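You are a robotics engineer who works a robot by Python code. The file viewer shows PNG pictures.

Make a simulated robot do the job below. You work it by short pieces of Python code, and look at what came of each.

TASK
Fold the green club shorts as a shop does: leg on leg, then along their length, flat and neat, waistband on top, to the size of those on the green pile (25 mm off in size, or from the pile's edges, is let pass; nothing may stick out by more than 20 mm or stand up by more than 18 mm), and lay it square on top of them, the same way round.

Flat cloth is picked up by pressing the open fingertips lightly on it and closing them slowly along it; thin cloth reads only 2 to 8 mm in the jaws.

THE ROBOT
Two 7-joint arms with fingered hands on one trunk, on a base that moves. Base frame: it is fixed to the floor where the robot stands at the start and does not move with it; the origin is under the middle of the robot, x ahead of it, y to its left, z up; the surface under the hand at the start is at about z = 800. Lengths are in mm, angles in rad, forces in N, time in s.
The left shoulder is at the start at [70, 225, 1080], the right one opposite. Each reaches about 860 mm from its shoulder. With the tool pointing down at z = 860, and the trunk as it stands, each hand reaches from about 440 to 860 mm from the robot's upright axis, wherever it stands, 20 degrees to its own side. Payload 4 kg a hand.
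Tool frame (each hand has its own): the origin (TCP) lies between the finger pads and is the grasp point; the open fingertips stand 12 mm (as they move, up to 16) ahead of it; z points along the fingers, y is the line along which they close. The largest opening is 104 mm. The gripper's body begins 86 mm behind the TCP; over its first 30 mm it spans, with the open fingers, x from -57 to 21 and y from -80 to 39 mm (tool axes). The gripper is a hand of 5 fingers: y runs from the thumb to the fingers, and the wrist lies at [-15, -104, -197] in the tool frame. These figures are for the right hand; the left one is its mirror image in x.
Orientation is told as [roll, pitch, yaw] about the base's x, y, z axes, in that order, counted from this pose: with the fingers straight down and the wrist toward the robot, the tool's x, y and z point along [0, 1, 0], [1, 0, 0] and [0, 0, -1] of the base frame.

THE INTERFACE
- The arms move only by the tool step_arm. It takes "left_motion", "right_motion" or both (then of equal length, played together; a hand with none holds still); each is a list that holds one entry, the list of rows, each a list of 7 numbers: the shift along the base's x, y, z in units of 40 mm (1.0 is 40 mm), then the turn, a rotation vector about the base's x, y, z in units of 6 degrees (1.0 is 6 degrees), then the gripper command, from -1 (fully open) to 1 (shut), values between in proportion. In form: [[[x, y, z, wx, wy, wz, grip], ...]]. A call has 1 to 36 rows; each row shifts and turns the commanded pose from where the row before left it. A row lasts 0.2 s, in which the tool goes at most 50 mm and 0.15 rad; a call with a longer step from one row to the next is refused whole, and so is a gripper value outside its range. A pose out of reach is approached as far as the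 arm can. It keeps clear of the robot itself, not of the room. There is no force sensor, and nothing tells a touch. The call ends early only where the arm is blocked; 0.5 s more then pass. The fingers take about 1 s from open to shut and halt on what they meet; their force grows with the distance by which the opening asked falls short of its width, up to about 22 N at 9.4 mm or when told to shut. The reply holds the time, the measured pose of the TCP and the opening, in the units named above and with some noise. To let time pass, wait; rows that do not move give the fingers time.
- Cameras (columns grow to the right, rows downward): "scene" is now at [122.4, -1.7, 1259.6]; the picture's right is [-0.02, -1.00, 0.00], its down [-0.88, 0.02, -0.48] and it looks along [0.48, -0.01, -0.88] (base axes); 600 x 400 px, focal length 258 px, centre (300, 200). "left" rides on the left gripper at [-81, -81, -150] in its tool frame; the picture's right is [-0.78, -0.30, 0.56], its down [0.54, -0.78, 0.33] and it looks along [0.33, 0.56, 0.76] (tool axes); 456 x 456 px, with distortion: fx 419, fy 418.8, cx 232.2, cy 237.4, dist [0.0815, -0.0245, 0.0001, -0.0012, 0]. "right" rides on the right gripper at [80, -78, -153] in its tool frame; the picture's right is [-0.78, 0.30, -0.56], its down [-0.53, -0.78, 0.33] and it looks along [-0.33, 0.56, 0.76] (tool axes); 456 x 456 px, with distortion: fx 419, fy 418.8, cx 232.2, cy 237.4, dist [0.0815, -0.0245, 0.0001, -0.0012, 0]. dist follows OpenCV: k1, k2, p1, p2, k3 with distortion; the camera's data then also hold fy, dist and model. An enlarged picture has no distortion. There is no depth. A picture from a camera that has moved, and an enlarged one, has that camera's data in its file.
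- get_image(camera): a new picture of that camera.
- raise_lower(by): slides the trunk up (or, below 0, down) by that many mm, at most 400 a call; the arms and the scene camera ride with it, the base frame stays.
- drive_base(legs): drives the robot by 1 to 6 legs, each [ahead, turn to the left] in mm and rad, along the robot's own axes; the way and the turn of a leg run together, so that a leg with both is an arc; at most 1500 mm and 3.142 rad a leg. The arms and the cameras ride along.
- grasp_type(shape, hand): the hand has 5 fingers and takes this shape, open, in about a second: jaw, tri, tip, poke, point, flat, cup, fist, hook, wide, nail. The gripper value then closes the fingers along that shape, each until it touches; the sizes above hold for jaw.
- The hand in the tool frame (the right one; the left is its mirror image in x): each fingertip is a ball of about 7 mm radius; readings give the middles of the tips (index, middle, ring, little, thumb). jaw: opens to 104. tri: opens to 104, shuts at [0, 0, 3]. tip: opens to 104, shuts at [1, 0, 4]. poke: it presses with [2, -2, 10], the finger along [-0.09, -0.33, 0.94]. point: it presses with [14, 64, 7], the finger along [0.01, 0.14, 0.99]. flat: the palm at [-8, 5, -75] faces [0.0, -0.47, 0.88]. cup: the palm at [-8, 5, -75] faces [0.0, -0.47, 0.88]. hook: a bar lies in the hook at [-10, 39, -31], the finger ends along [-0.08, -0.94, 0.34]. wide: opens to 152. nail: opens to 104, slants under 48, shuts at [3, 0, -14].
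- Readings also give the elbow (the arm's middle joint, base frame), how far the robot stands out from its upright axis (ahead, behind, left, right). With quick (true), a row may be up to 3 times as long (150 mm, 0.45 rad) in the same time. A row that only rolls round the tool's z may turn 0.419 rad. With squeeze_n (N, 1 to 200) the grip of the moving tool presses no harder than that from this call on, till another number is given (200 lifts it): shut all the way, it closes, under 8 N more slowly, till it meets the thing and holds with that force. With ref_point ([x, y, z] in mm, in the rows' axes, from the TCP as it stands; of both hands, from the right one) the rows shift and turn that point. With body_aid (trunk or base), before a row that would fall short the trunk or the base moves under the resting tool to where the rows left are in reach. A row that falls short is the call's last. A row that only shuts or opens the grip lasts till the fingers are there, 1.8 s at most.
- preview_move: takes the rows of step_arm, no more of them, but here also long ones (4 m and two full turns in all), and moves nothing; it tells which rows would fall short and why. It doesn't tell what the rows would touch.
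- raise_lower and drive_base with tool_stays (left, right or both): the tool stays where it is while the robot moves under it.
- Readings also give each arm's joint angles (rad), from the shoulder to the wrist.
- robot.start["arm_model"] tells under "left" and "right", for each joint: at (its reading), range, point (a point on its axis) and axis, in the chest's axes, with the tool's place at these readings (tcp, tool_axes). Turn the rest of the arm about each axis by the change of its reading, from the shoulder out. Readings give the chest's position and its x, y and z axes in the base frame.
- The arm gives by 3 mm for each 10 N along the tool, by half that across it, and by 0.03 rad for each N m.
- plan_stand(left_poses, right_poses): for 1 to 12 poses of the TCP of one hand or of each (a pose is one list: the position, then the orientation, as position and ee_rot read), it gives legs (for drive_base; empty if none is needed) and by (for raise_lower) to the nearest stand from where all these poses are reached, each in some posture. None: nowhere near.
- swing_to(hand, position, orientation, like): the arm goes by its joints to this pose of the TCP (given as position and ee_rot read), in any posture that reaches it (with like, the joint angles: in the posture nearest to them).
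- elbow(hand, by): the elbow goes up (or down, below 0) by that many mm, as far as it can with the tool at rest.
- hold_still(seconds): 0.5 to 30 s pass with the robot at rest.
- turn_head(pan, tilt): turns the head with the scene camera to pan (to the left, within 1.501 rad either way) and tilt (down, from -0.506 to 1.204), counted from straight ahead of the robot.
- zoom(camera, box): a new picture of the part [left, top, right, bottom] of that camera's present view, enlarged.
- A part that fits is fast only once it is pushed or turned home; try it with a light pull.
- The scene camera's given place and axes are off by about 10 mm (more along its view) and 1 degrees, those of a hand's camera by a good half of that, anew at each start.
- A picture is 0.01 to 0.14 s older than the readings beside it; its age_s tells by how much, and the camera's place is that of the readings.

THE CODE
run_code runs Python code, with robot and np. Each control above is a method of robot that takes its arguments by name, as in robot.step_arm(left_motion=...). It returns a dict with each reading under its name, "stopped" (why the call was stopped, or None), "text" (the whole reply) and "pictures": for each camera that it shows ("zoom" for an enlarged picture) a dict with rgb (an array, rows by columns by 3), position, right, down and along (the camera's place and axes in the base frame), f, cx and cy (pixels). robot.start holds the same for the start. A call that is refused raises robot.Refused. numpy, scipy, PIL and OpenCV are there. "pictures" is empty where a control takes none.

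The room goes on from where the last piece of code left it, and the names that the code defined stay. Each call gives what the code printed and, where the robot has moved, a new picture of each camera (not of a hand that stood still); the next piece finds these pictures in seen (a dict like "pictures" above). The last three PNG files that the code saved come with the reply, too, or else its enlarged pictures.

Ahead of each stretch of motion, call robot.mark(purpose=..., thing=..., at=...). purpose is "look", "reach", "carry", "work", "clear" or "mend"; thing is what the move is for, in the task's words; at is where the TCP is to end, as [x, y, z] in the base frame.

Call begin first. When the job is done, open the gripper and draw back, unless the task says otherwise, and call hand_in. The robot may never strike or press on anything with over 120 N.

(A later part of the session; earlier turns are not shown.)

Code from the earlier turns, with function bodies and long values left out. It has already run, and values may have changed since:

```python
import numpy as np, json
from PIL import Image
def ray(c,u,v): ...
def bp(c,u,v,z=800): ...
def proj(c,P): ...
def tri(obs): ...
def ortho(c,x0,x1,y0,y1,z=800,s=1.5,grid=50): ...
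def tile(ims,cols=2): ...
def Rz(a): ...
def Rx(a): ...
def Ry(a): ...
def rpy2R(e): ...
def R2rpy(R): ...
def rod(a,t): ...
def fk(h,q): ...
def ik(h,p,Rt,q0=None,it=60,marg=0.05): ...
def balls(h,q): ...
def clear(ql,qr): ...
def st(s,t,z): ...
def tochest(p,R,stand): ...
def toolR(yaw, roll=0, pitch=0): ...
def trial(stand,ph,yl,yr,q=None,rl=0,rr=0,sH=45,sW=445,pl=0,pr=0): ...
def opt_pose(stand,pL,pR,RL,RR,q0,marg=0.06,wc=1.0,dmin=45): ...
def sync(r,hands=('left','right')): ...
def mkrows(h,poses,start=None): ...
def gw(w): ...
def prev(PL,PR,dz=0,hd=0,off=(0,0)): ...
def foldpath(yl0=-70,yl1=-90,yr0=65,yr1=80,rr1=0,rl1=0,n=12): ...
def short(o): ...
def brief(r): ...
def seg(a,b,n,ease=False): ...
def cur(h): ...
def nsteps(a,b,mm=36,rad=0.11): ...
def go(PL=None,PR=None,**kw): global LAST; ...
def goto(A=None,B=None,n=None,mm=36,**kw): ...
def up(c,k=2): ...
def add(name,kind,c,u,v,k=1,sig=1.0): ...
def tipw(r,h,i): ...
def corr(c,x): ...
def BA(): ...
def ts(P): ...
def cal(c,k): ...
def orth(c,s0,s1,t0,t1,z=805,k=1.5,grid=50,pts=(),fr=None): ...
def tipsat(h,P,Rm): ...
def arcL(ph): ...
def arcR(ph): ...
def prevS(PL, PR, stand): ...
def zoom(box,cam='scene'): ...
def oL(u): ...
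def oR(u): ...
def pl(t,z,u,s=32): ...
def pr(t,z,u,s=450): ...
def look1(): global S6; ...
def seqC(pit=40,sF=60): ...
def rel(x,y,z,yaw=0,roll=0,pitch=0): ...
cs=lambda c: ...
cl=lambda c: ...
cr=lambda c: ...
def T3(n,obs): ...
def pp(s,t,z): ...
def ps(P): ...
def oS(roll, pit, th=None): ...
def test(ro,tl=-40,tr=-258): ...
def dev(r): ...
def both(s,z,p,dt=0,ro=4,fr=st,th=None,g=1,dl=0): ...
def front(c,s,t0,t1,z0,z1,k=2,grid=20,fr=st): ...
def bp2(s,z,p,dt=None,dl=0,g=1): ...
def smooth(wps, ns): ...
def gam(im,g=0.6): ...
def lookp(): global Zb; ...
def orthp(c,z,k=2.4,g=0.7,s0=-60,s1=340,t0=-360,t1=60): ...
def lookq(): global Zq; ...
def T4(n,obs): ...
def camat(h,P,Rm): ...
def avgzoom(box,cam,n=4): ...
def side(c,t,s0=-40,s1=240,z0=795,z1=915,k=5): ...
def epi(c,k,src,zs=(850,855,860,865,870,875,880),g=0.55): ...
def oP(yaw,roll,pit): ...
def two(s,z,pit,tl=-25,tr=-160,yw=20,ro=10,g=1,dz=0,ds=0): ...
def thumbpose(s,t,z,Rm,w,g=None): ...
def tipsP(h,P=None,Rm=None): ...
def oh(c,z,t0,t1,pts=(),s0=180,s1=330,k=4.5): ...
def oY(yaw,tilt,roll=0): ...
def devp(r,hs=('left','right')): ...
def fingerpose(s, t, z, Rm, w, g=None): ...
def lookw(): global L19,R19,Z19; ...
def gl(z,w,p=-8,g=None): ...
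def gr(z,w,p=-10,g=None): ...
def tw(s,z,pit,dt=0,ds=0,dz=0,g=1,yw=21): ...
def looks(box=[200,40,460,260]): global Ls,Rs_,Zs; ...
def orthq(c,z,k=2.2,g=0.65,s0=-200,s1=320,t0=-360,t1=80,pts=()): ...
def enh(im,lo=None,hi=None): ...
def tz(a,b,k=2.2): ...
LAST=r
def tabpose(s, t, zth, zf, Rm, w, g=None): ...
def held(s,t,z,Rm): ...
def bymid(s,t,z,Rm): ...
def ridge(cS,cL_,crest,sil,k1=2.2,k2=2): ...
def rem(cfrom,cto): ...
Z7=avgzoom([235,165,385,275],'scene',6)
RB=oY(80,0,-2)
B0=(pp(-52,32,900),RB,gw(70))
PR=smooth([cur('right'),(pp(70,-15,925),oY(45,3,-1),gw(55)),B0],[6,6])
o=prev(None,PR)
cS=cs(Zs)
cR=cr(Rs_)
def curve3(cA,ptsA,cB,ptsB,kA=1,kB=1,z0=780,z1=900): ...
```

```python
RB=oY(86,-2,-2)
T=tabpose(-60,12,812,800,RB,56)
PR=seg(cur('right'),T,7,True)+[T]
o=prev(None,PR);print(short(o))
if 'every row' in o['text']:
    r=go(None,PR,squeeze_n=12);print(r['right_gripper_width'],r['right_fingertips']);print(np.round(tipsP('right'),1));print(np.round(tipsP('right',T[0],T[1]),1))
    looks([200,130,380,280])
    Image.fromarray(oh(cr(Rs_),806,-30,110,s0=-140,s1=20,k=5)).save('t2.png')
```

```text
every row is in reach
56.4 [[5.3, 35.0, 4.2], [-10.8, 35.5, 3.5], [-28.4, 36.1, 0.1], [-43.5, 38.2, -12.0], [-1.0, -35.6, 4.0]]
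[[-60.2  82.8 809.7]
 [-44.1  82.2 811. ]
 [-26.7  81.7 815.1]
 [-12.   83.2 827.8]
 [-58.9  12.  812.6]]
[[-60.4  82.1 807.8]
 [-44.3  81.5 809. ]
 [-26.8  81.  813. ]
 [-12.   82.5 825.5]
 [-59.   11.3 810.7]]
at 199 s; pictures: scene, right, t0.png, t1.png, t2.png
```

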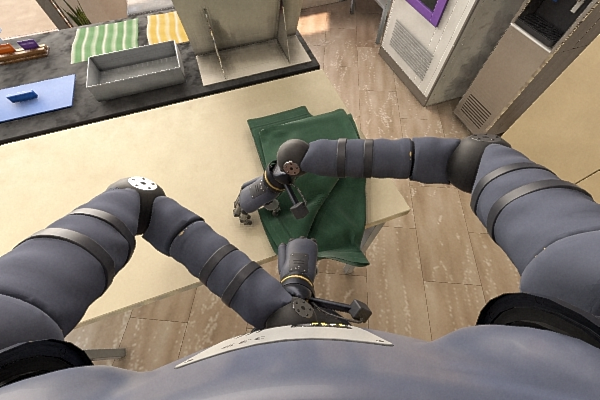

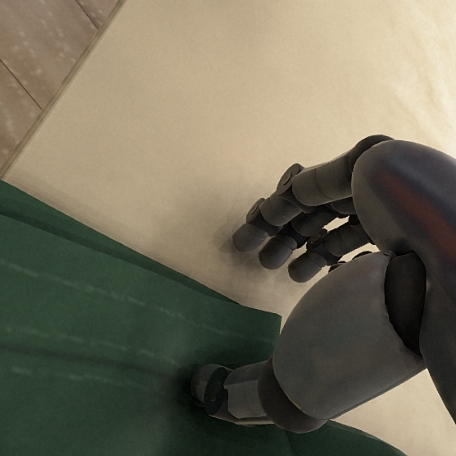

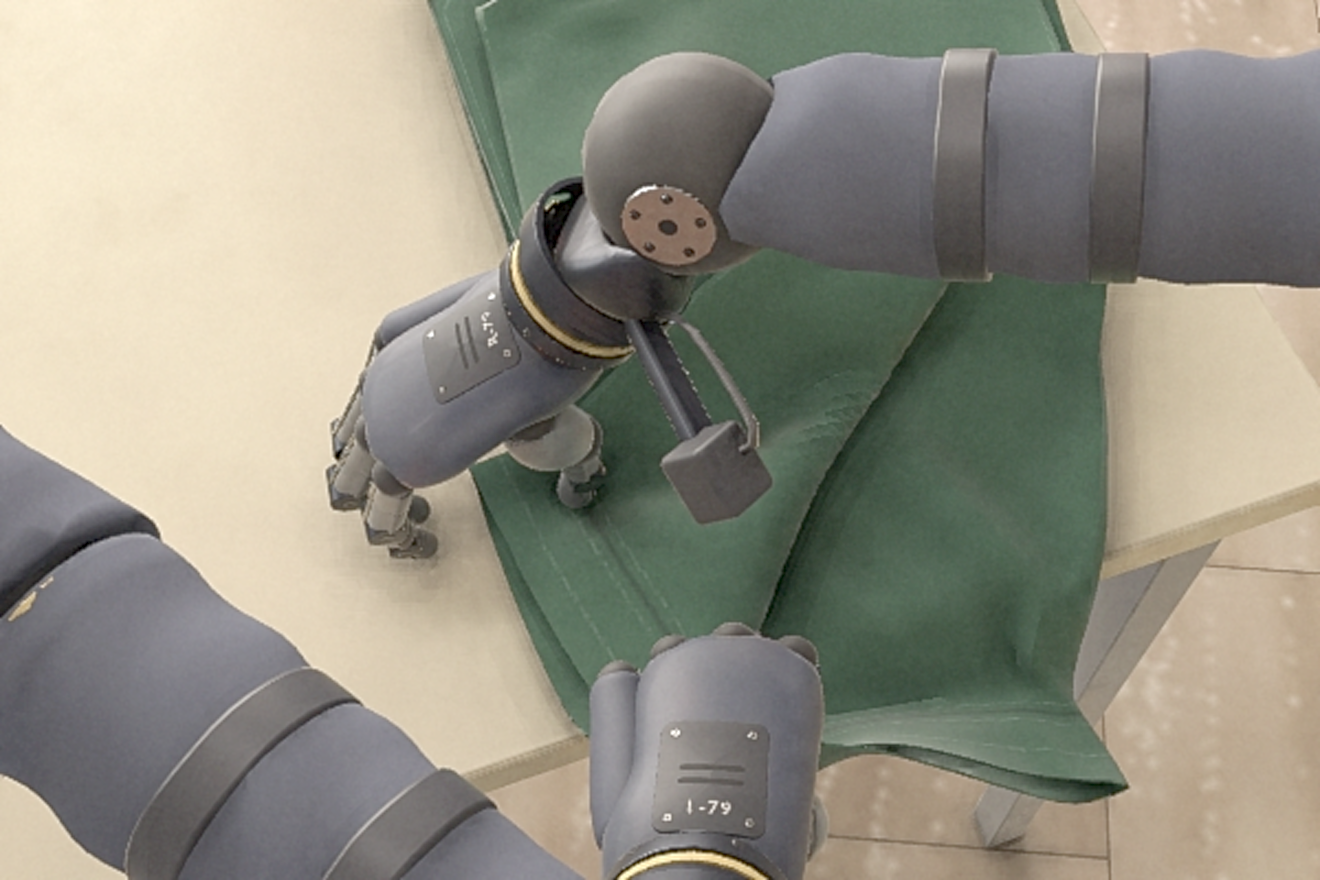

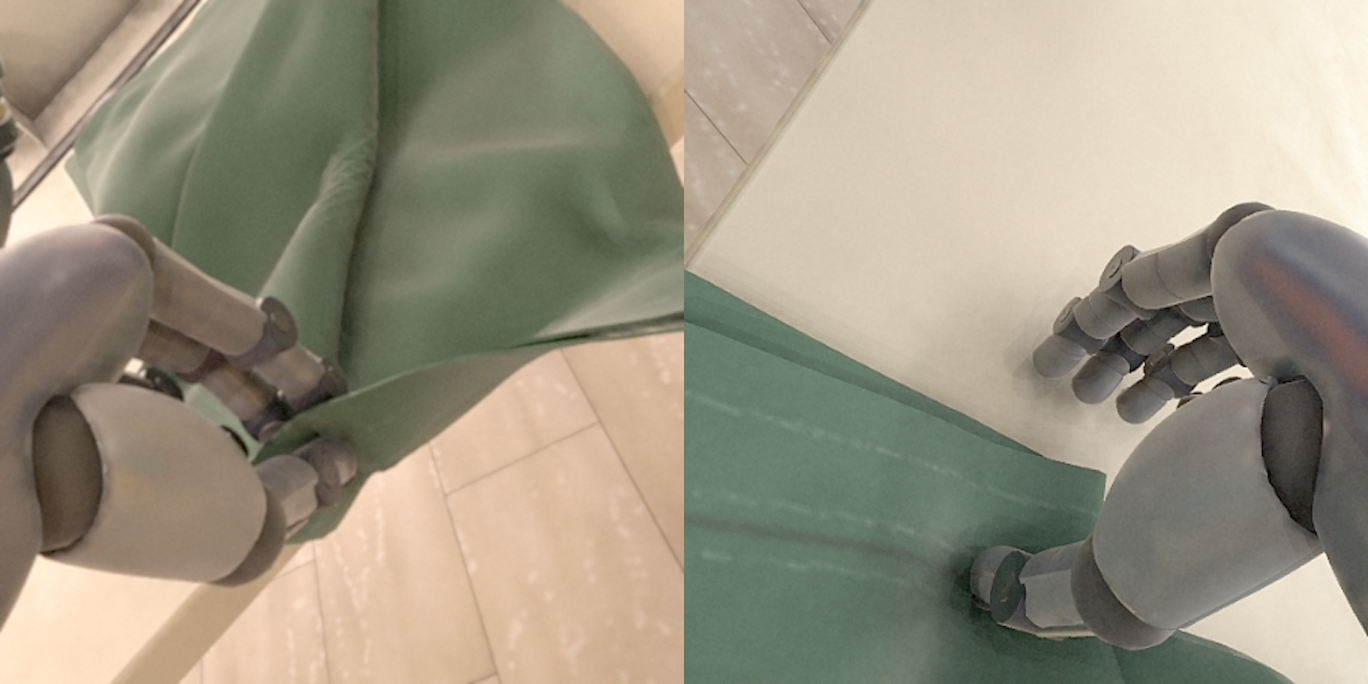

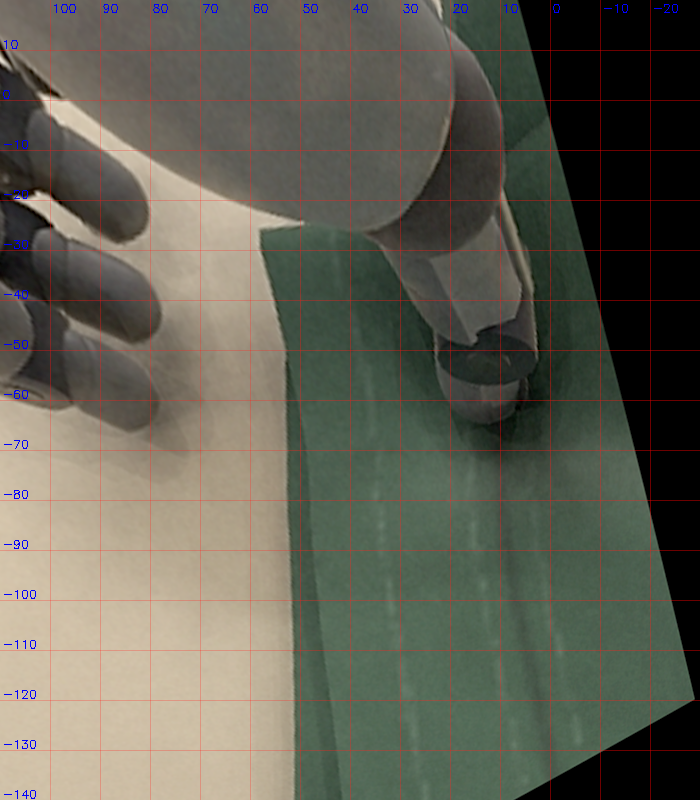

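```python
RB=oY(86,-3,-2)
PR=[tabpose(-60,13,811,800,RB,w) for w in (50,44,38,33,28,23,18,13,8,4)]+[tabpose(-60,13,811.5,800,RB,3,1.0)]*3
r=go(None,PR);print(r['right_gripper_width'],r['right_fingertips']);print(np.round(tipsP('right'),1))
c0_=cur('right');P0=ps(c0_[0]);print(P0)
r=go(None,smooth([c0_,(pp(P0[0]-2,P0[1]-3,P0[2]+22),c0_[1],1.0),(pp(P0[0]-14,P0[1]-22,P0[2]+70),oY(76,0,0),1.0)],[3,3]));print(r['right_gripper_width'],r['right_fingertips']);print(np.round(tipsP('right'),1))
looks([200,130,380,280])
```

```text
5.4 [[6.0, 5.7, 2.5], [-11.8, 8.0, 3.7], [-28.1, 2.3, -0.7], [-42.3, 5.2, -12.6], [0.2, -9.1, 2.1]]
[[-65.4  28.9 811.9]
 [-47.5  29.9 811.3]
 [-31.8  23.4 816.6]
 [-17.8  26.  828.9]
 [-60.7  13.8 813.3]]
[-59.488914    21.60966279 813.64999948]
5.4 [[6.0, 5.7, 2.5], [-11.8, 8.0, 3.7], [-28.3, 1.8, 0.3], [-42.3, 5.2, -12.6], [0.2, -8.1, 1.8]]
[[-77.9   6.6 882. ]
 [-60.    4.6 881. ]
 [-45.5  -5.3 884.5]
 [-31.2  -5.3 897.5]
 [-75.5  -8.1 882.8]]
at 204 s; pictures: scene, right, t0.png, t1.png
```

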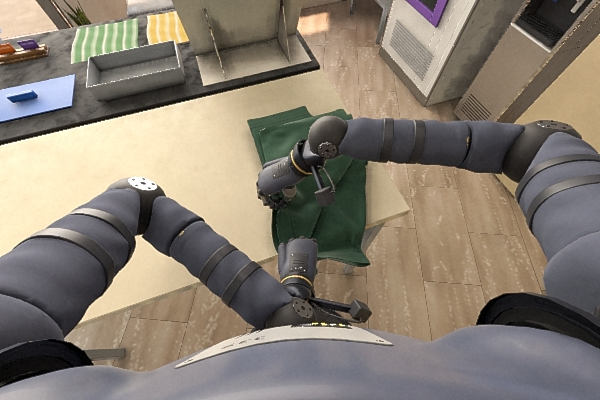

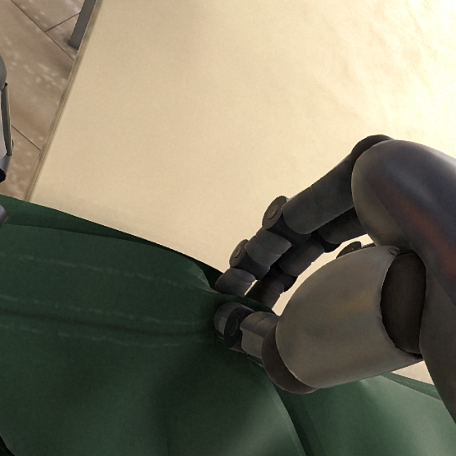

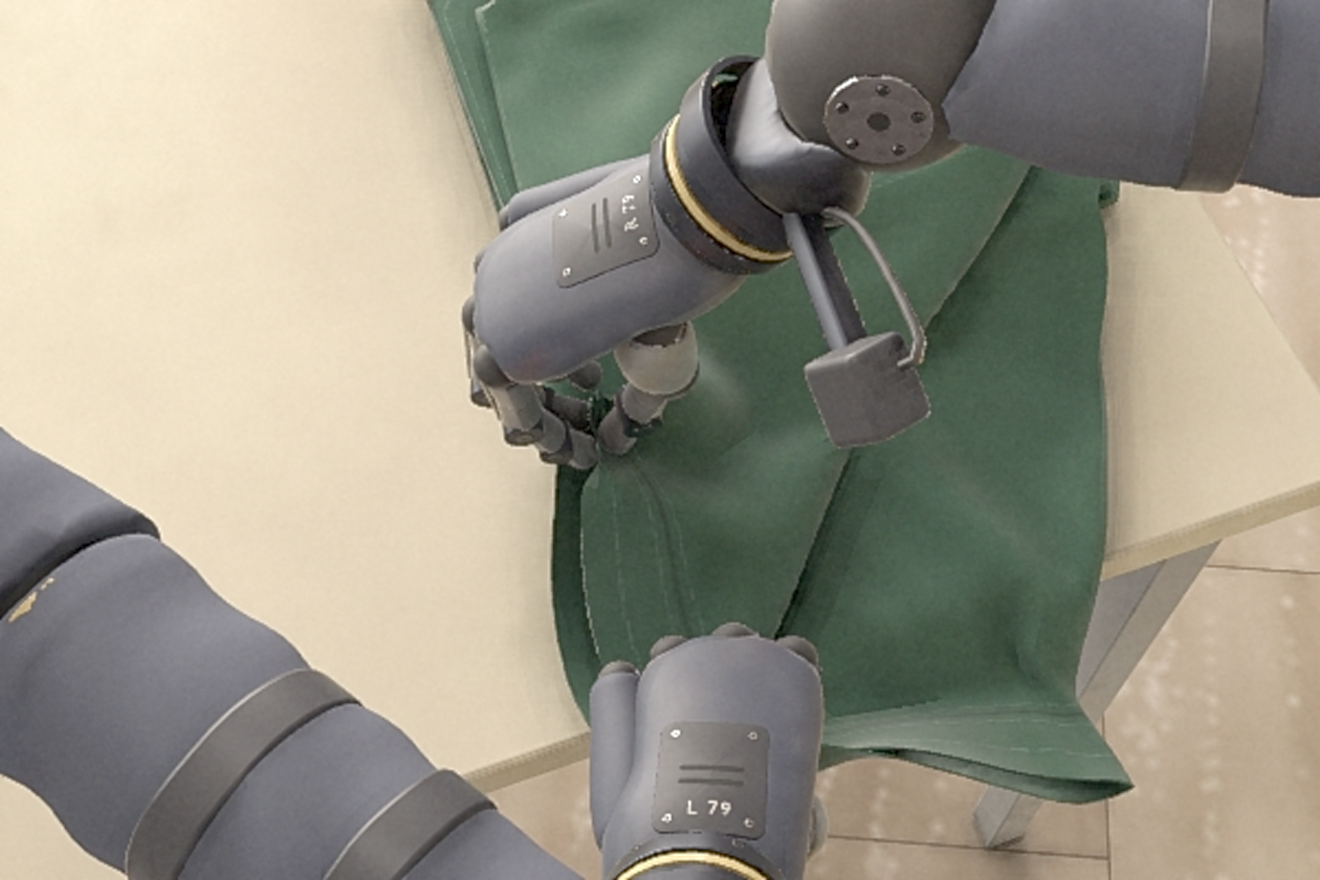

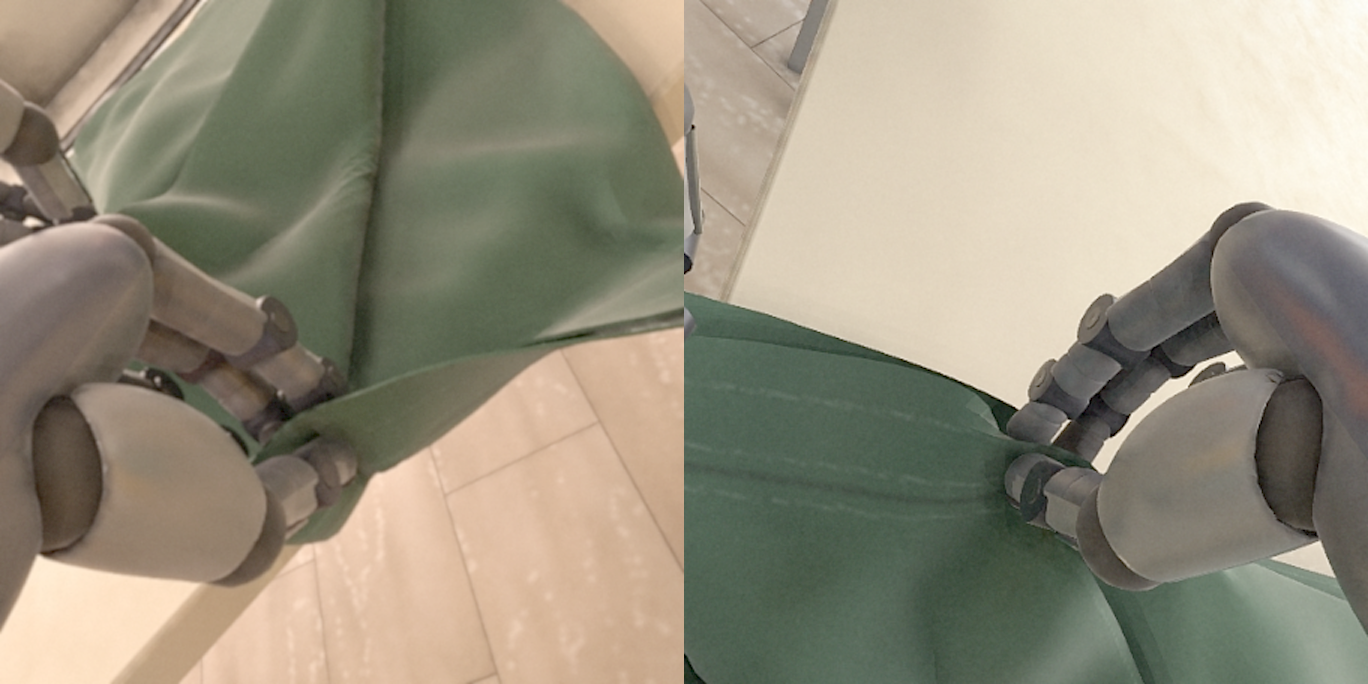

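```python
Z8=avgzoom([305,225,380,275],'scene',6);Z9=avgzoom([240,100,456,316],'left',6)
Image.fromarray(gam(up(Z8,2),0.55)).save('t0.png');Image.fromarray(gam(up(Z9,2),0.55)).save('t1.png')
print(ps(cs(Z8)['position']),ps(cl(Z9)['position']))
```

```text
[-362.21895192   41.2889555  1421.8331145 ] [-344.04151745  -57.5564211   980.03762044]
at 204 s; pictures: t0.png, t1.png
```

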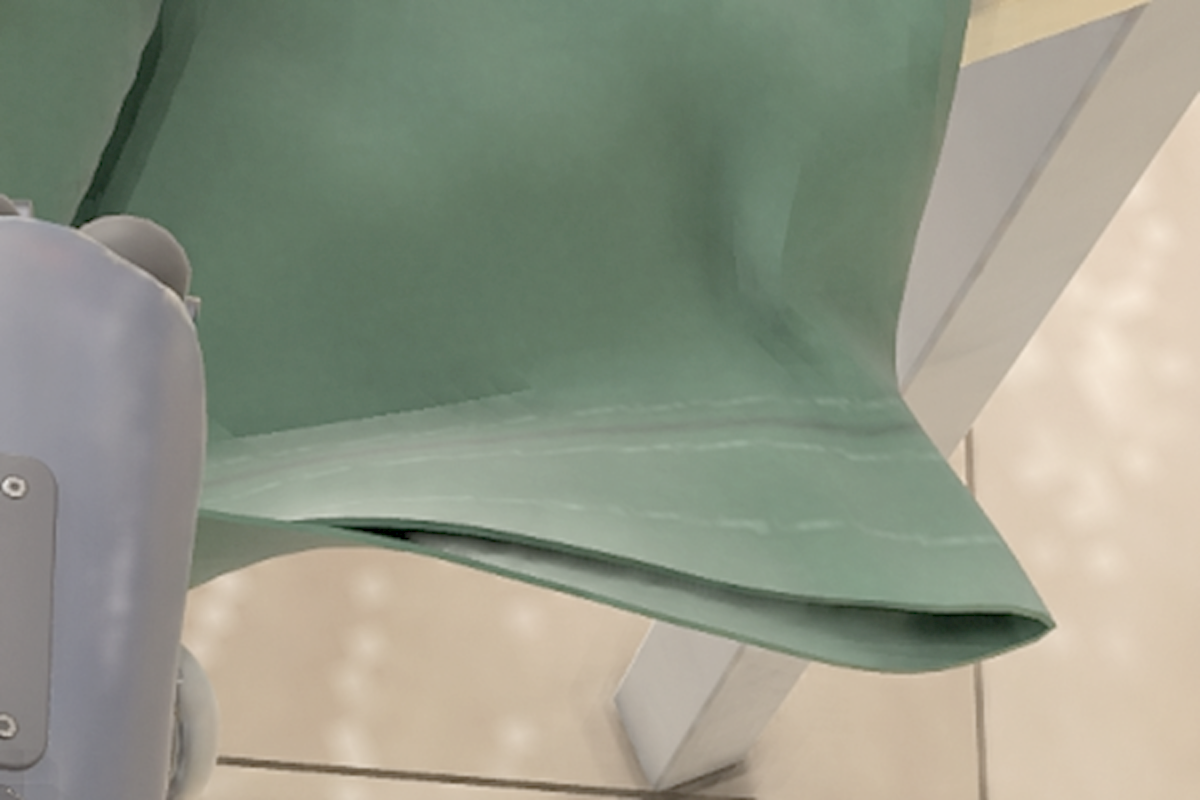

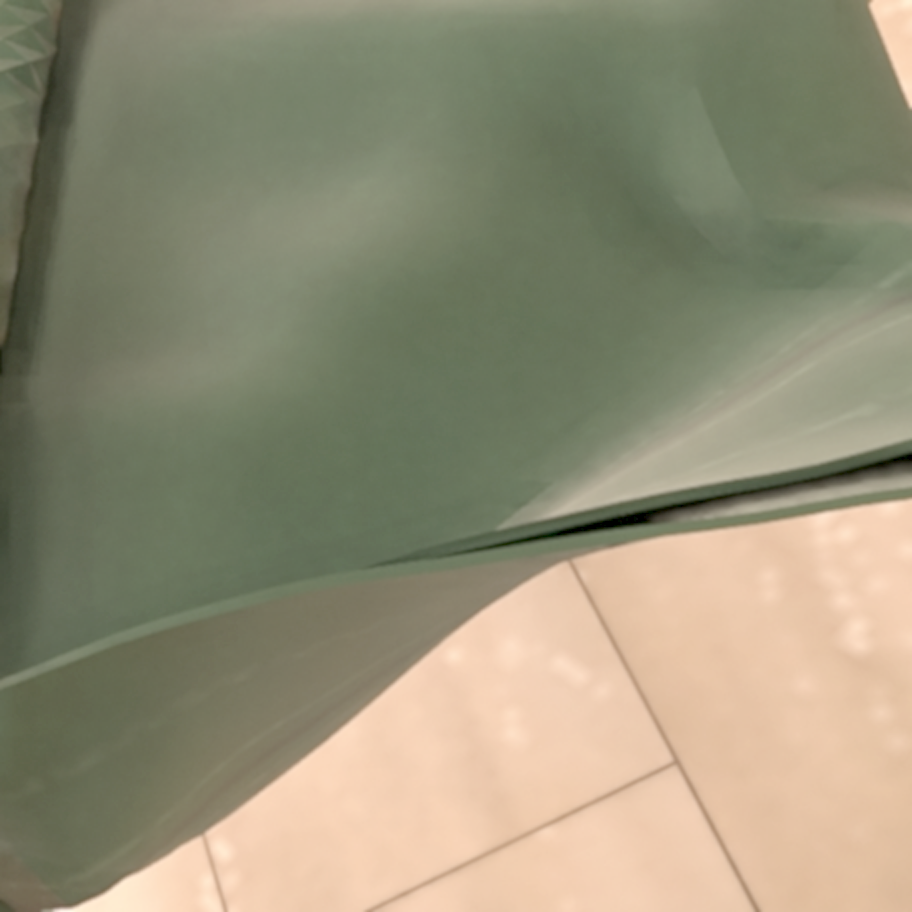

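```python
cS=cs(Z8);cL=cl(Z9)
print('edge');_=curve3(cS,[(210,512),(330,522),(450,526),(560,550),(680,582)],cL,[(0,682),(150,620),(370,565),(650,505),(911,445)],2,2,720,900)
print('seam');_=curve3(cS,[(450,432),(600,420),(750,417),(850,428)],cL,[(560,515),(700,420),(800,350),(911,290)],2,2,720,900)
print(tri([(cS,770/2,270/2),(cL,720/2,225/2)]),ps(tri([(cS,770/2,270/2),(cL,720/2,225/2)])[0]))
for z in (760,780,800,820): print(z,np.round(ps(bp(cS,1053/2,626/2,z))),np.round(ps(bp(cS,900/2,400/2,z))))
```

```text
edge
12.5 [-215.  -44.  856.]
0.4 [-222.  -59.  856.]
0.5 [-225.  -78.  843.]
0.6 [-231.  -93.  834.]
0.1 [-239. -109.  826.]
seam
53.2 [-195.  -96.  780.]
0.4 [-205. -116.  794.]
0.2 [-213. -138.  796.]
0.6 [-220. -151.  798.]
(array([ -25.93768149, -500.57360638,  797.70429194]), [array([-1.1,  0. ]), array([ 0.8, -0.6])]) [-192.48810273 -150.11689835  797.70429194]
760 [-252. -179.  760.] [-210. -173.  760.]
780 [-255. -173.  780.] [-215. -166.  780.]
800 [-259. -166.  800.] [-219. -160.  800.]
820 [-262. -159.  820.] [-224. -153.  820.]
at 204 s; pictures: none, as the robot has not moved
```

```python
Za=avgzoom([60,190,290,420],'left',6);Zb=avgzoom([0,100,200,300],'right',6)
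Image.fromarray(gam(up(Za,2.2),0.5)).save('t0.png');Image.fromarray(gam(up(Zb,2),0.45)).save('t1.png')
Zc=avgzoom([262,205,337,265],'scene',6);Image.fromarray(gam(up(Zc,2),0.5)).save('t2.png')
print(np.round(tipsP('left'),1))
```

```text
[[-204.8  -34.7  842.6]
 [-198.2  -17.7  843. ]
 [-197.8    0.   843.3]
 [-192.4   15.3  855.2]
 [-212.3  -25.5  844.7]]
at 204 s; pictures: t0.png, t1.png, t2.png
```

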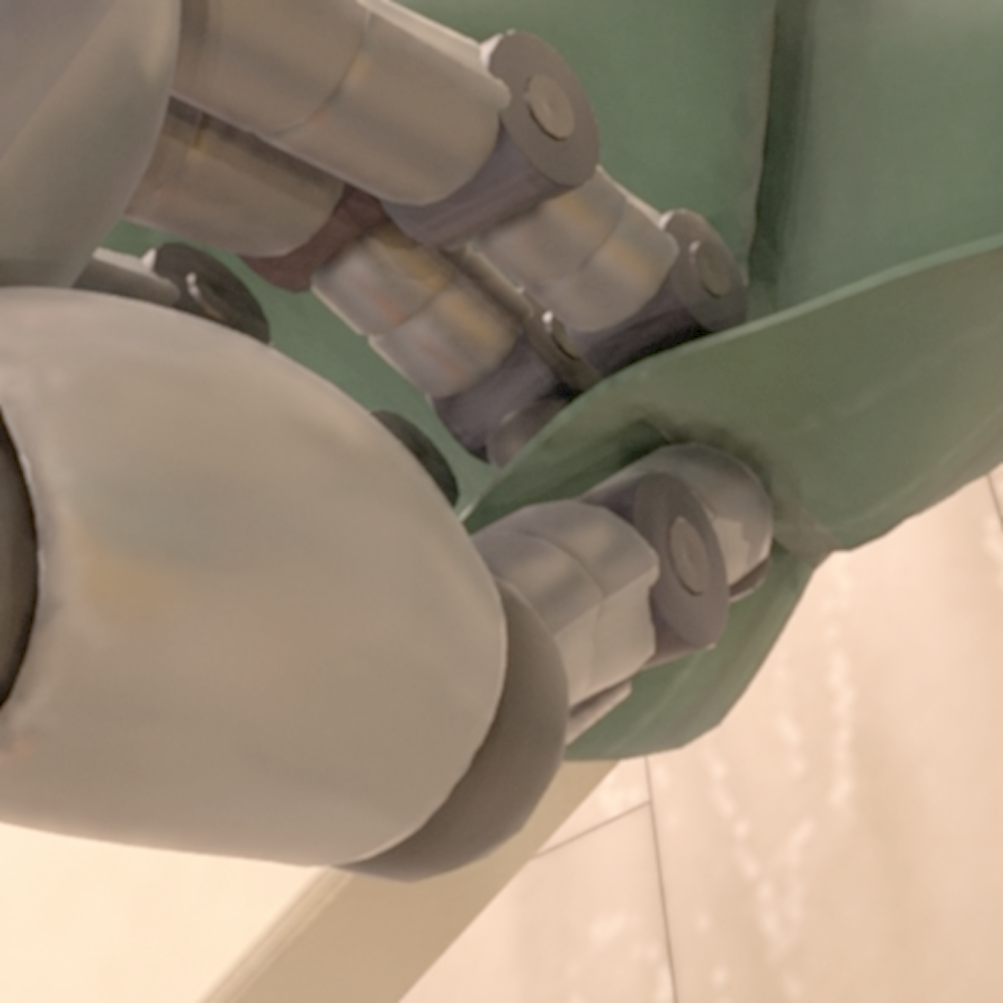

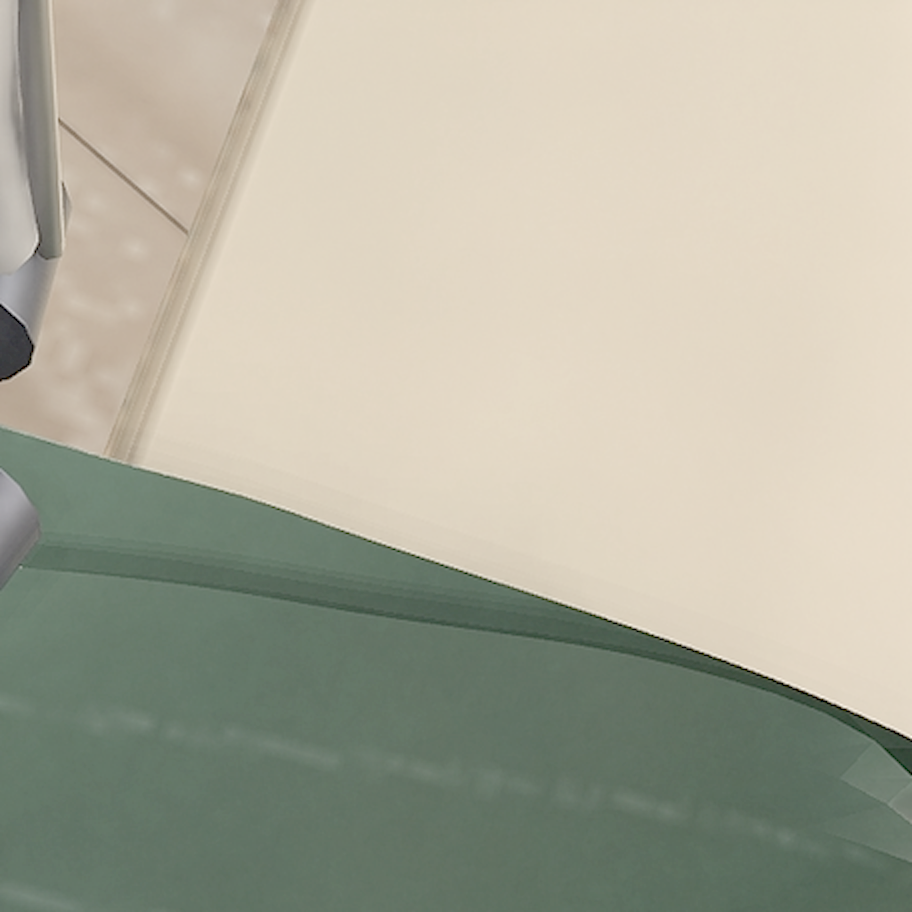

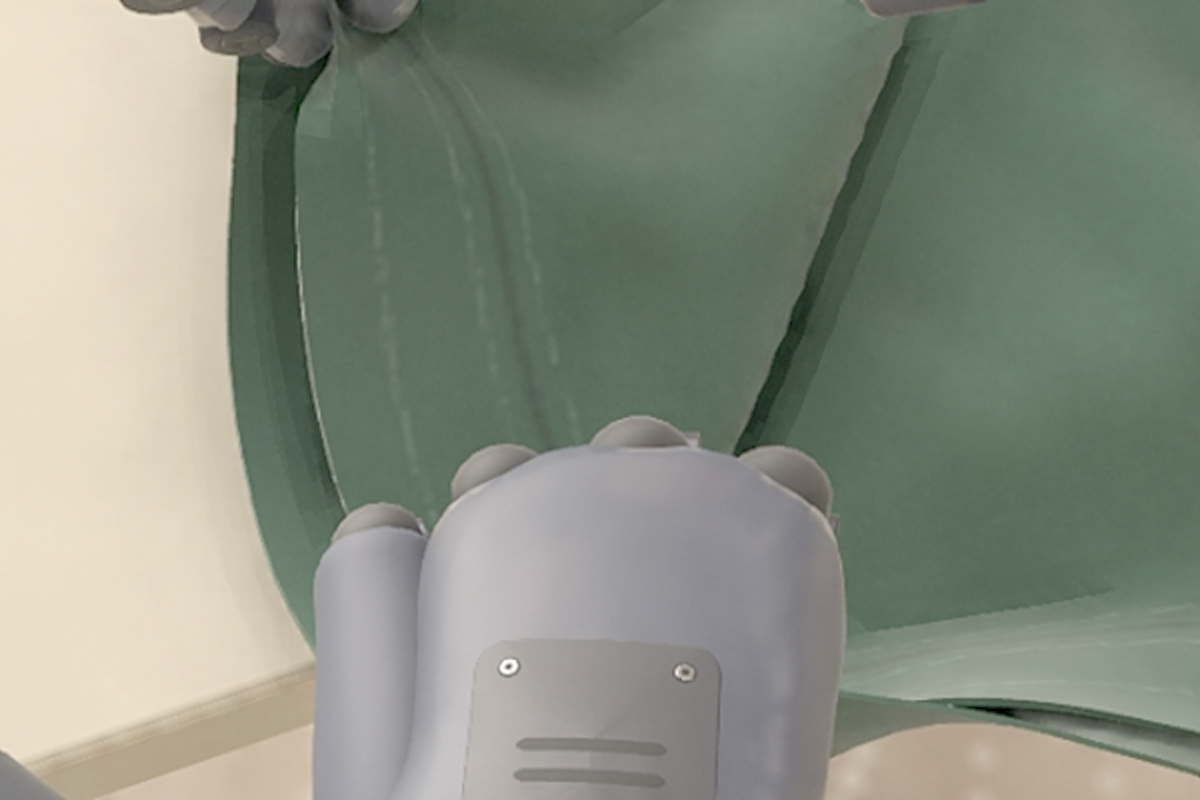

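```python
x0,y0,h0=LAST['robot x, y, heading'];zc=LAST['chest position'][2]
for pit,yw in ((45,20),(50,10),(35,30)):
    F1=(pp(-120,-85,915),oP(55,3,12),1.0);F2=(pp(-185,-130,870),oP(yw+10,5,pit-12),1.0);F3=(pp(-215,-125,815),oP(yw,5,pit),1.0);F4=(pp(-215,-133,800),oP(yw,5,pit),1.0)
    PR=smooth([cur('right'),F1,F2,F3,F4],[5,5,4,1])
    print(pit,yw,short(prev(None,PR))[:500])
```

```text
45 20 every row is in reach
50 10 every row is in reach
35 30 every row is in reach
at 204 s; pictures: scene
```

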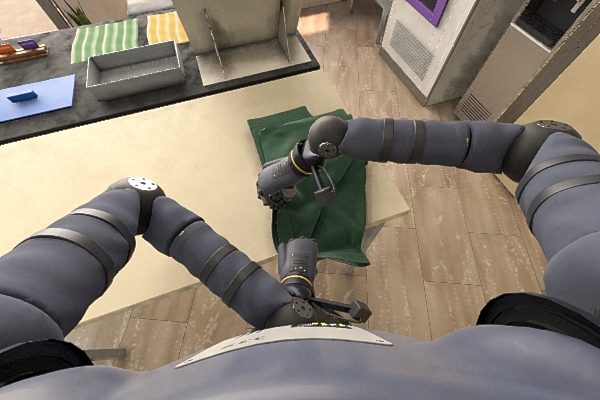

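```python
HB=np.array([[80,-78,-153,14],[90,-94,-172,30],[55,-100,-165,14],[20,-95,-160,16],[-15,-104,-197,48],[-15,-70,-140,40],[-15,-25,-100,42],[-15,15,-70,38],[-12,22,-30,30],[-42,15,-25,16],[5,-35,-60,22],[0,-12,-12,14]],float)
def hballs(h,P,Rm):
    B=HB.copy()
    if h=='left':B[:,0]*=-1
    return np.c_[P+B[:,:3]@Rm.T,B[:,3]]
def hclear(A,B):
    a=hballs('left',A[0],A[1]);b=hballs('right',B[0],B[1]);D=np.linalg.norm(a[:,None,:3]-b[None,:,:3],axis=2)-a[:,None,3]-b[None,:,3]
    i,j=np.unravel_index(D.argmin(),D.shape);return int(D.min()),int(i),int(j)
print('old',hclear(*tw(0,900,10)))
for pit,yw in ((45,20),(50,10),(45,35)):
    F1=(pp(-120,-90,915),oP(62,3,12),1.0);F2=(pp(-180,-135,868),oP(yw+22,5,pit-12),1.0);F3=(pp(-215,-125,815),oP(yw,5,pit),1.0);F4=(pp(-215,-133,800),oP(yw,5,pit),1.0)
    PR=smooth([cur('right'),F1,F2,F3,F4],[5,5,4,1])
    print(pit,yw,[hclear(cur('left'),p) for p in PR])
```

```text
old (15, 1, 1)
45 20 [(61, 7, 10), (63, 7, 10), (60, 7, 8), (58, 7, 8), (56, 7, 8), (54, 7, 8), (43, 1, 1), (37, 1, 1), (40, 1, 1), (49, 1, 1), (57, 1, 1), (56, 8, 8), (55, 8, 8), (60, 8, 8), (71, 8, 8)]
50 10 [(61, 7, 10), (63, 7, 10), (60, 7, 8), (58, 7, 8), (56, 7, 8), (51, 1, 1), (34, 1, 1), (26, 1, 1), (30, 1, 1), (42, 1, 1), (54, 1, 1), (61, 8, 8), (60, 8, 8), (65, 8, 8), (76, 8, 8)]
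45 35 [(61, 7, 10), (63, 7, 10), (60, 7, 8), (58, 7, 8), (56, 7, 8), (53, 7, 8), (50, 7, 8), (49, 7, 8), (51, 7, 8), (53, 8, 8), (52, 8, 8), (50, 8, 8), (49, 8, 8), (53, 8, 8), (65, 8, 8)]
at 204 s; pictures: none, as the robot has not moved
```

```python
robot.mark(purpose='mend',thing='turned-over waistband corner of the green shorts',at=[float(v) for v in pp(-215,-125,815)])
F1=(pp(-120,-86,912),oP(60,3,12),1.0);F2=(pp(-178,-122,868),oP(40,5,33),1.0);F3=(pp(-203,-124,835),oP(24,5,44),1.0)
PR=smooth([cur('right'),F1,F2,F3],[5,5,4]);print([hclear(cur('left'),p)[0] for p in PR])
o=prev(None,PR);print(short(o))
if 'every row' in o['text']:
    r=go(None,PR);print(r['right_gripper_width'],r['right_fingertips'],r['left_gripper_width']);print(np.round(tipsP('right'),1))
    looks([230,140,410,290])
```

```text
[60, 62, 60, 57, 54, 45, 30, 23, 25, 34, 44, 50, 52, 52]
every row is in reach
5.4 [[6.0, 5.7, 2.5], [-10.6, 6.7, 4.1], [-28.3, 1.8, 0.3], [-42.3, 5.2, -12.6], [-0.3, -8.0, 0.9]] 3.6
[[-200.3 -115.5  836.2]
 [-192.8 -130.1  839.5]
 [-192.5 -148.5  843. ]
 [-194.5 -161.   857.7]
 [-207.9 -126.9  829.7]]
at 207 s; pictures: scene, right, t0.png, t1.png
```

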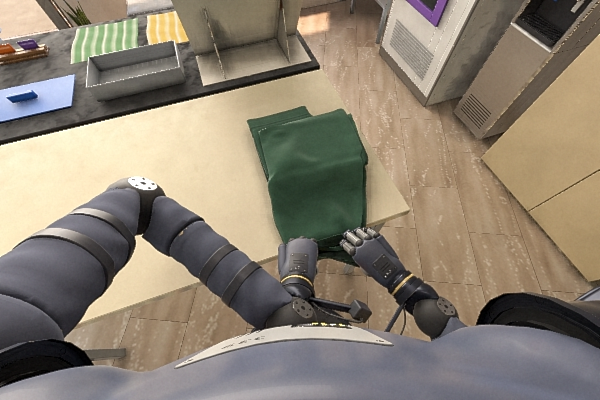

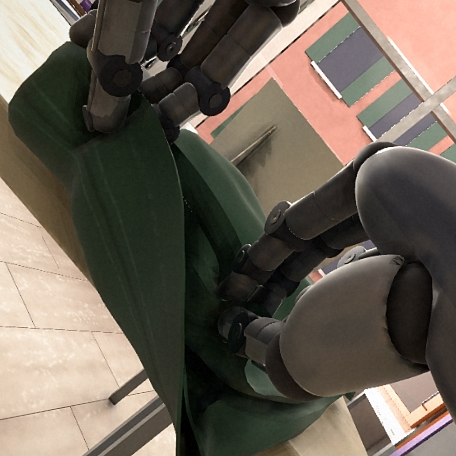

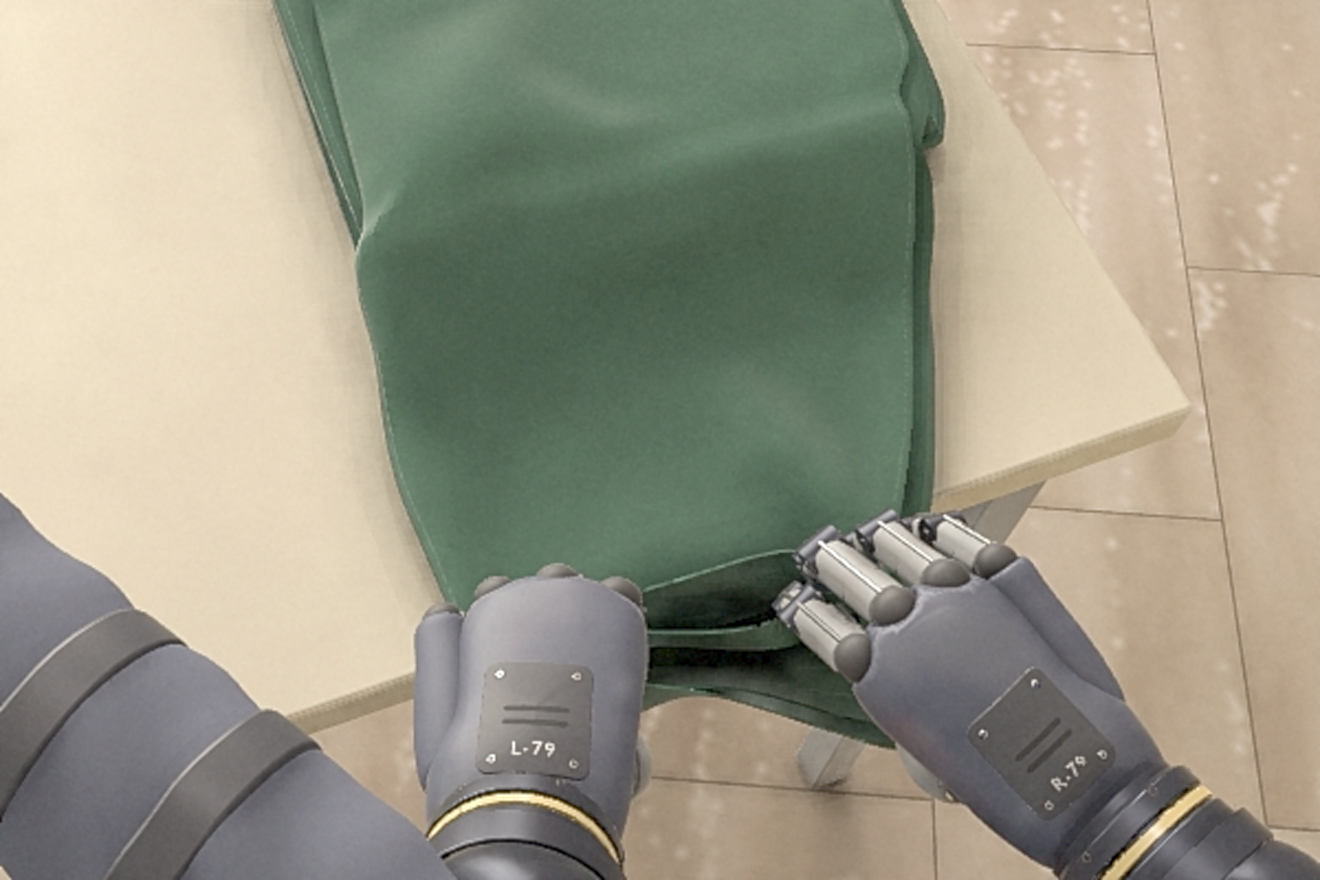

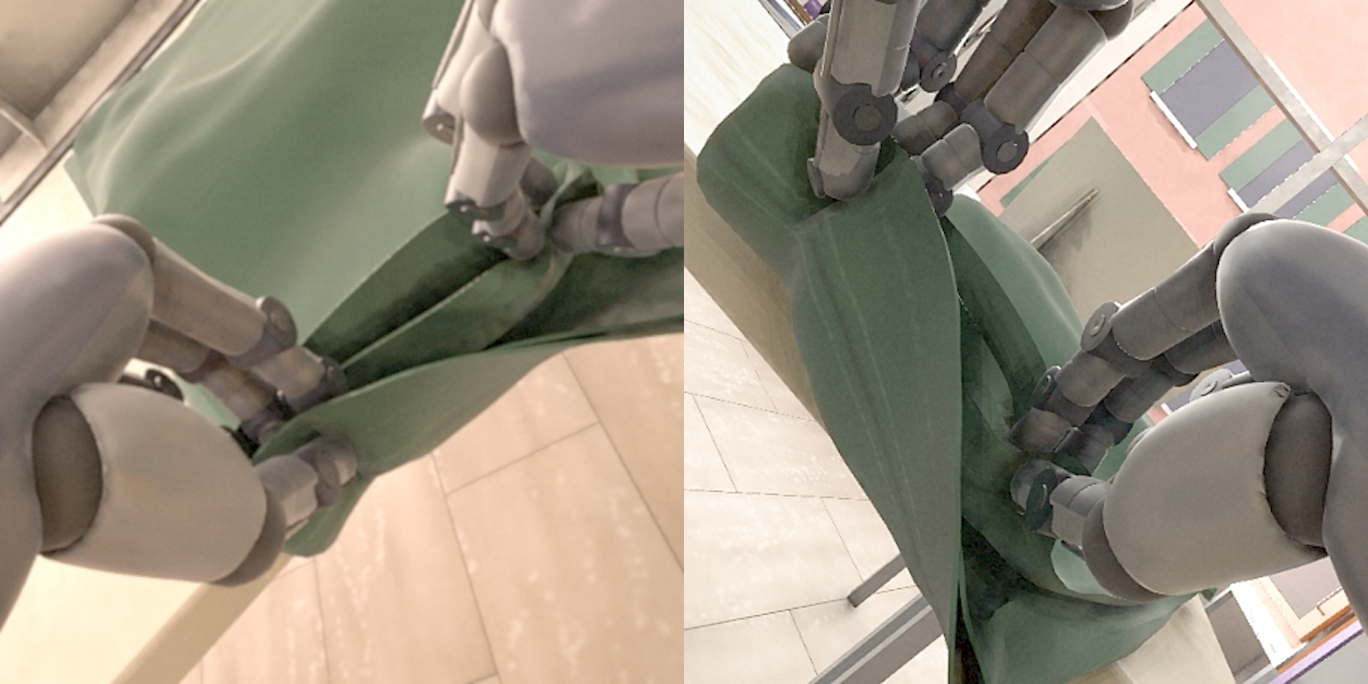

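```python
Za=avgzoom([170,80,456,366],'left',6);Zb=avgzoom([130,200,386,456],'right',6)
Image.fromarray(gam(up(Za,2.2),0.5)).save('t0.png');Image.fromarray(gam(up(Zb,2.2),0.4)).save('t1.png')
Zc=avgzoom([300,215,390,275],'scene',6);Image.fromarray(gam(up(Zc,2),0.45)).save('t2.png')
```

```text
at 207 s; pictures: t0.png, t1.png, t2.png
```

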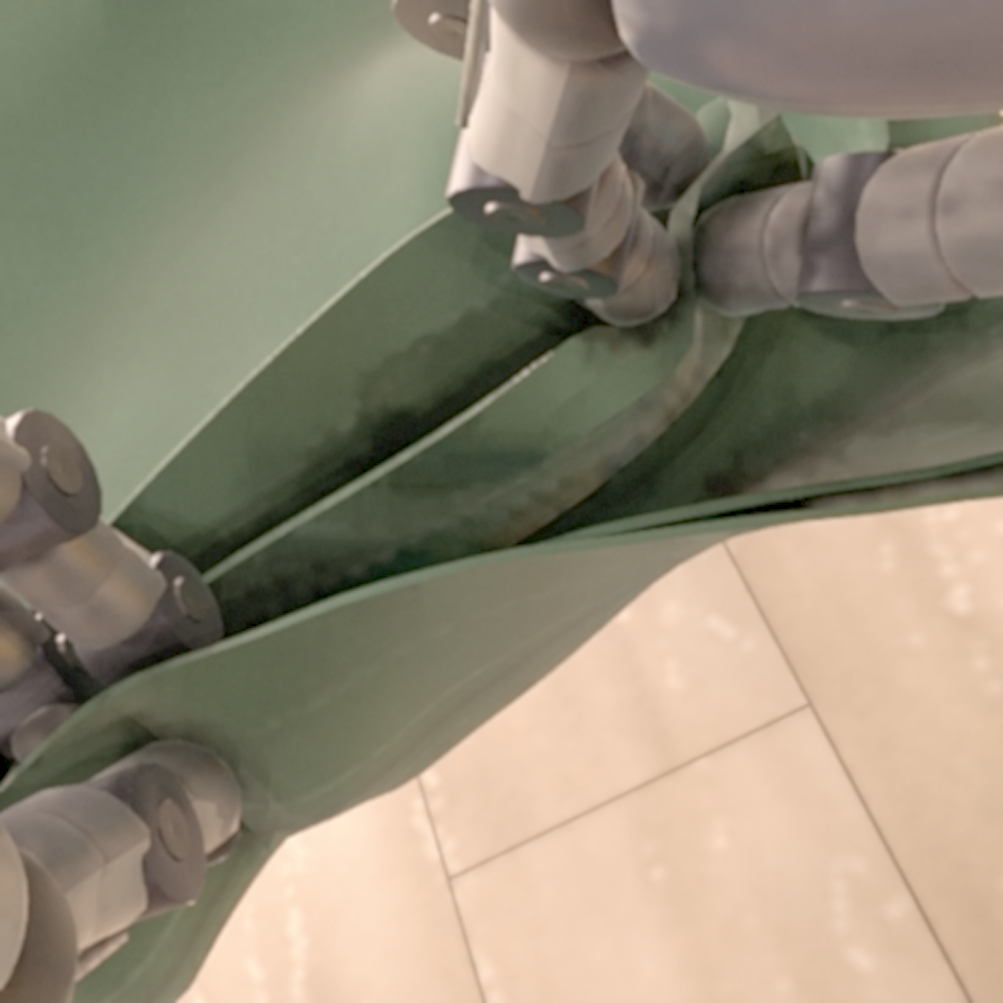

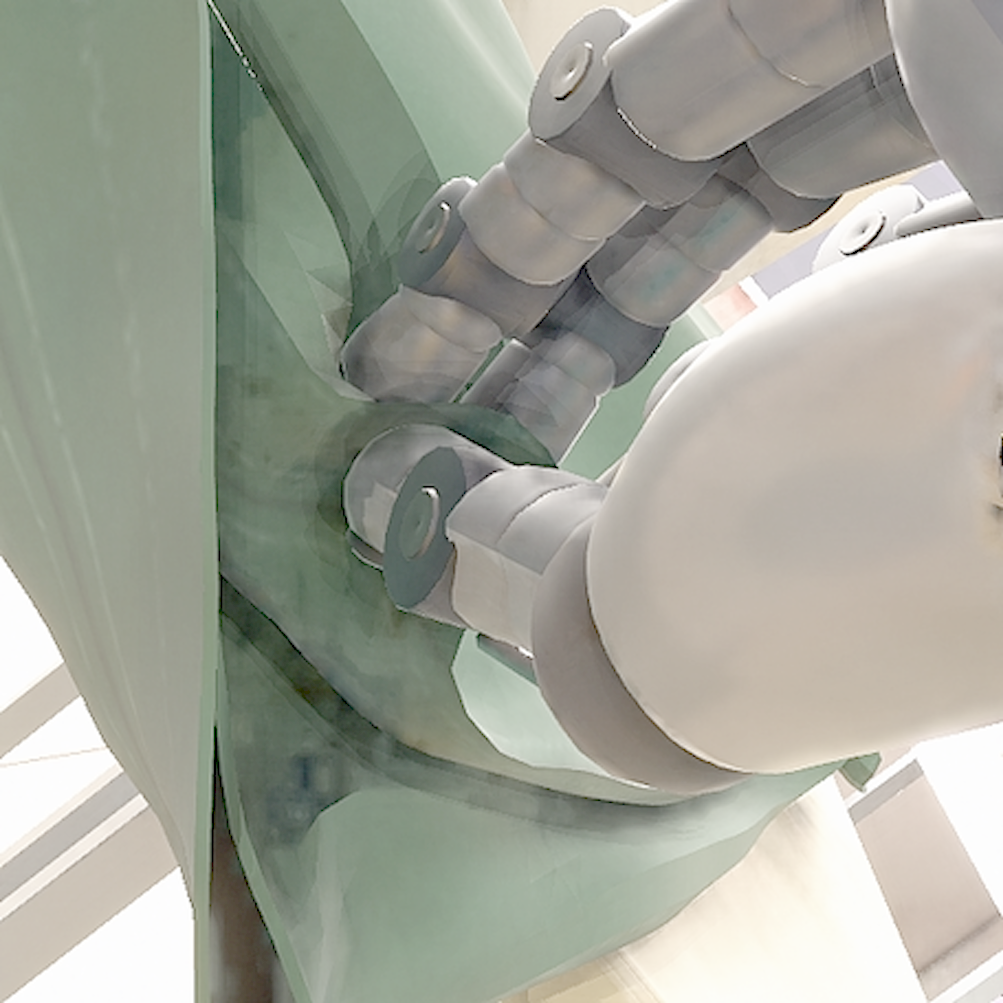

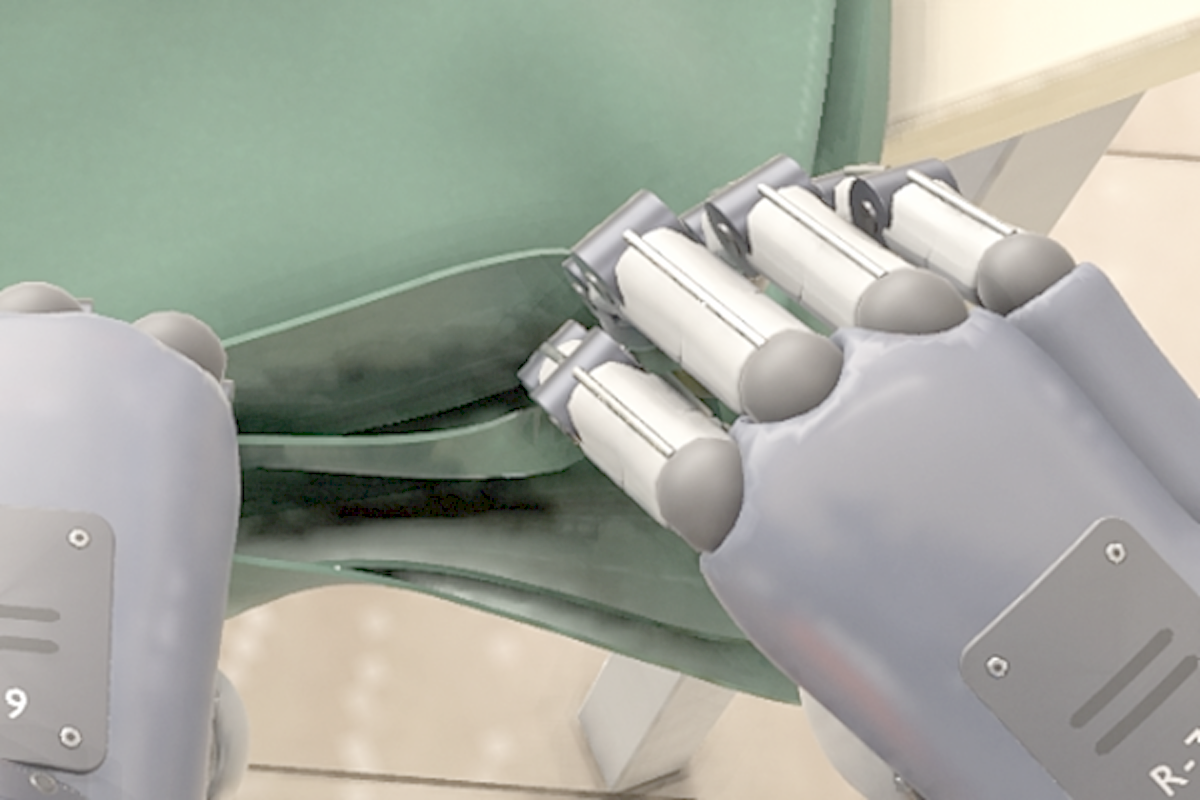

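```python
Rq=oP(20,5,45)
G0=(pp(-214,-128,822),Rq,1.0)
PR=seg(cur('right'),G0,3)+[(pp(-212,-128,824),Rq,gw(10)),(pp(-210,-128,827),Rq,gw(18))]
PR+=smooth([PR[-1],(pp(-240,-136,845),Rq,gw(26)),(pp(-268,-146,862),oP(20,5,48),gw(70))],[4,4])
print([hclear(cur('left'),p)[0] for p in PR])
o=prev(None,PR);print(short(o))
if 'every row' in o['text']:
    r=go(None,PR);print(r['right_gripper_width'],r['left_gripper_width']);print(np.round(tipsP('right'),1))
    looks([260,180,410,290])
```

```text
[55, 58, 61, 60, 60, 63, 66, 71, 76, 78, 77, 75, 72]
every row is in reach
67.8 3.6
[[-241.7 -125.7  888.6]
 [-236.5 -141.9  892.8]
 [-234.8 -158.   898.2]
 [-239.6 -172.   910.1]
 [-291.6 -161.   829.9]]
at 210 s; pictures: scene, right, t0.png, t1.png
```

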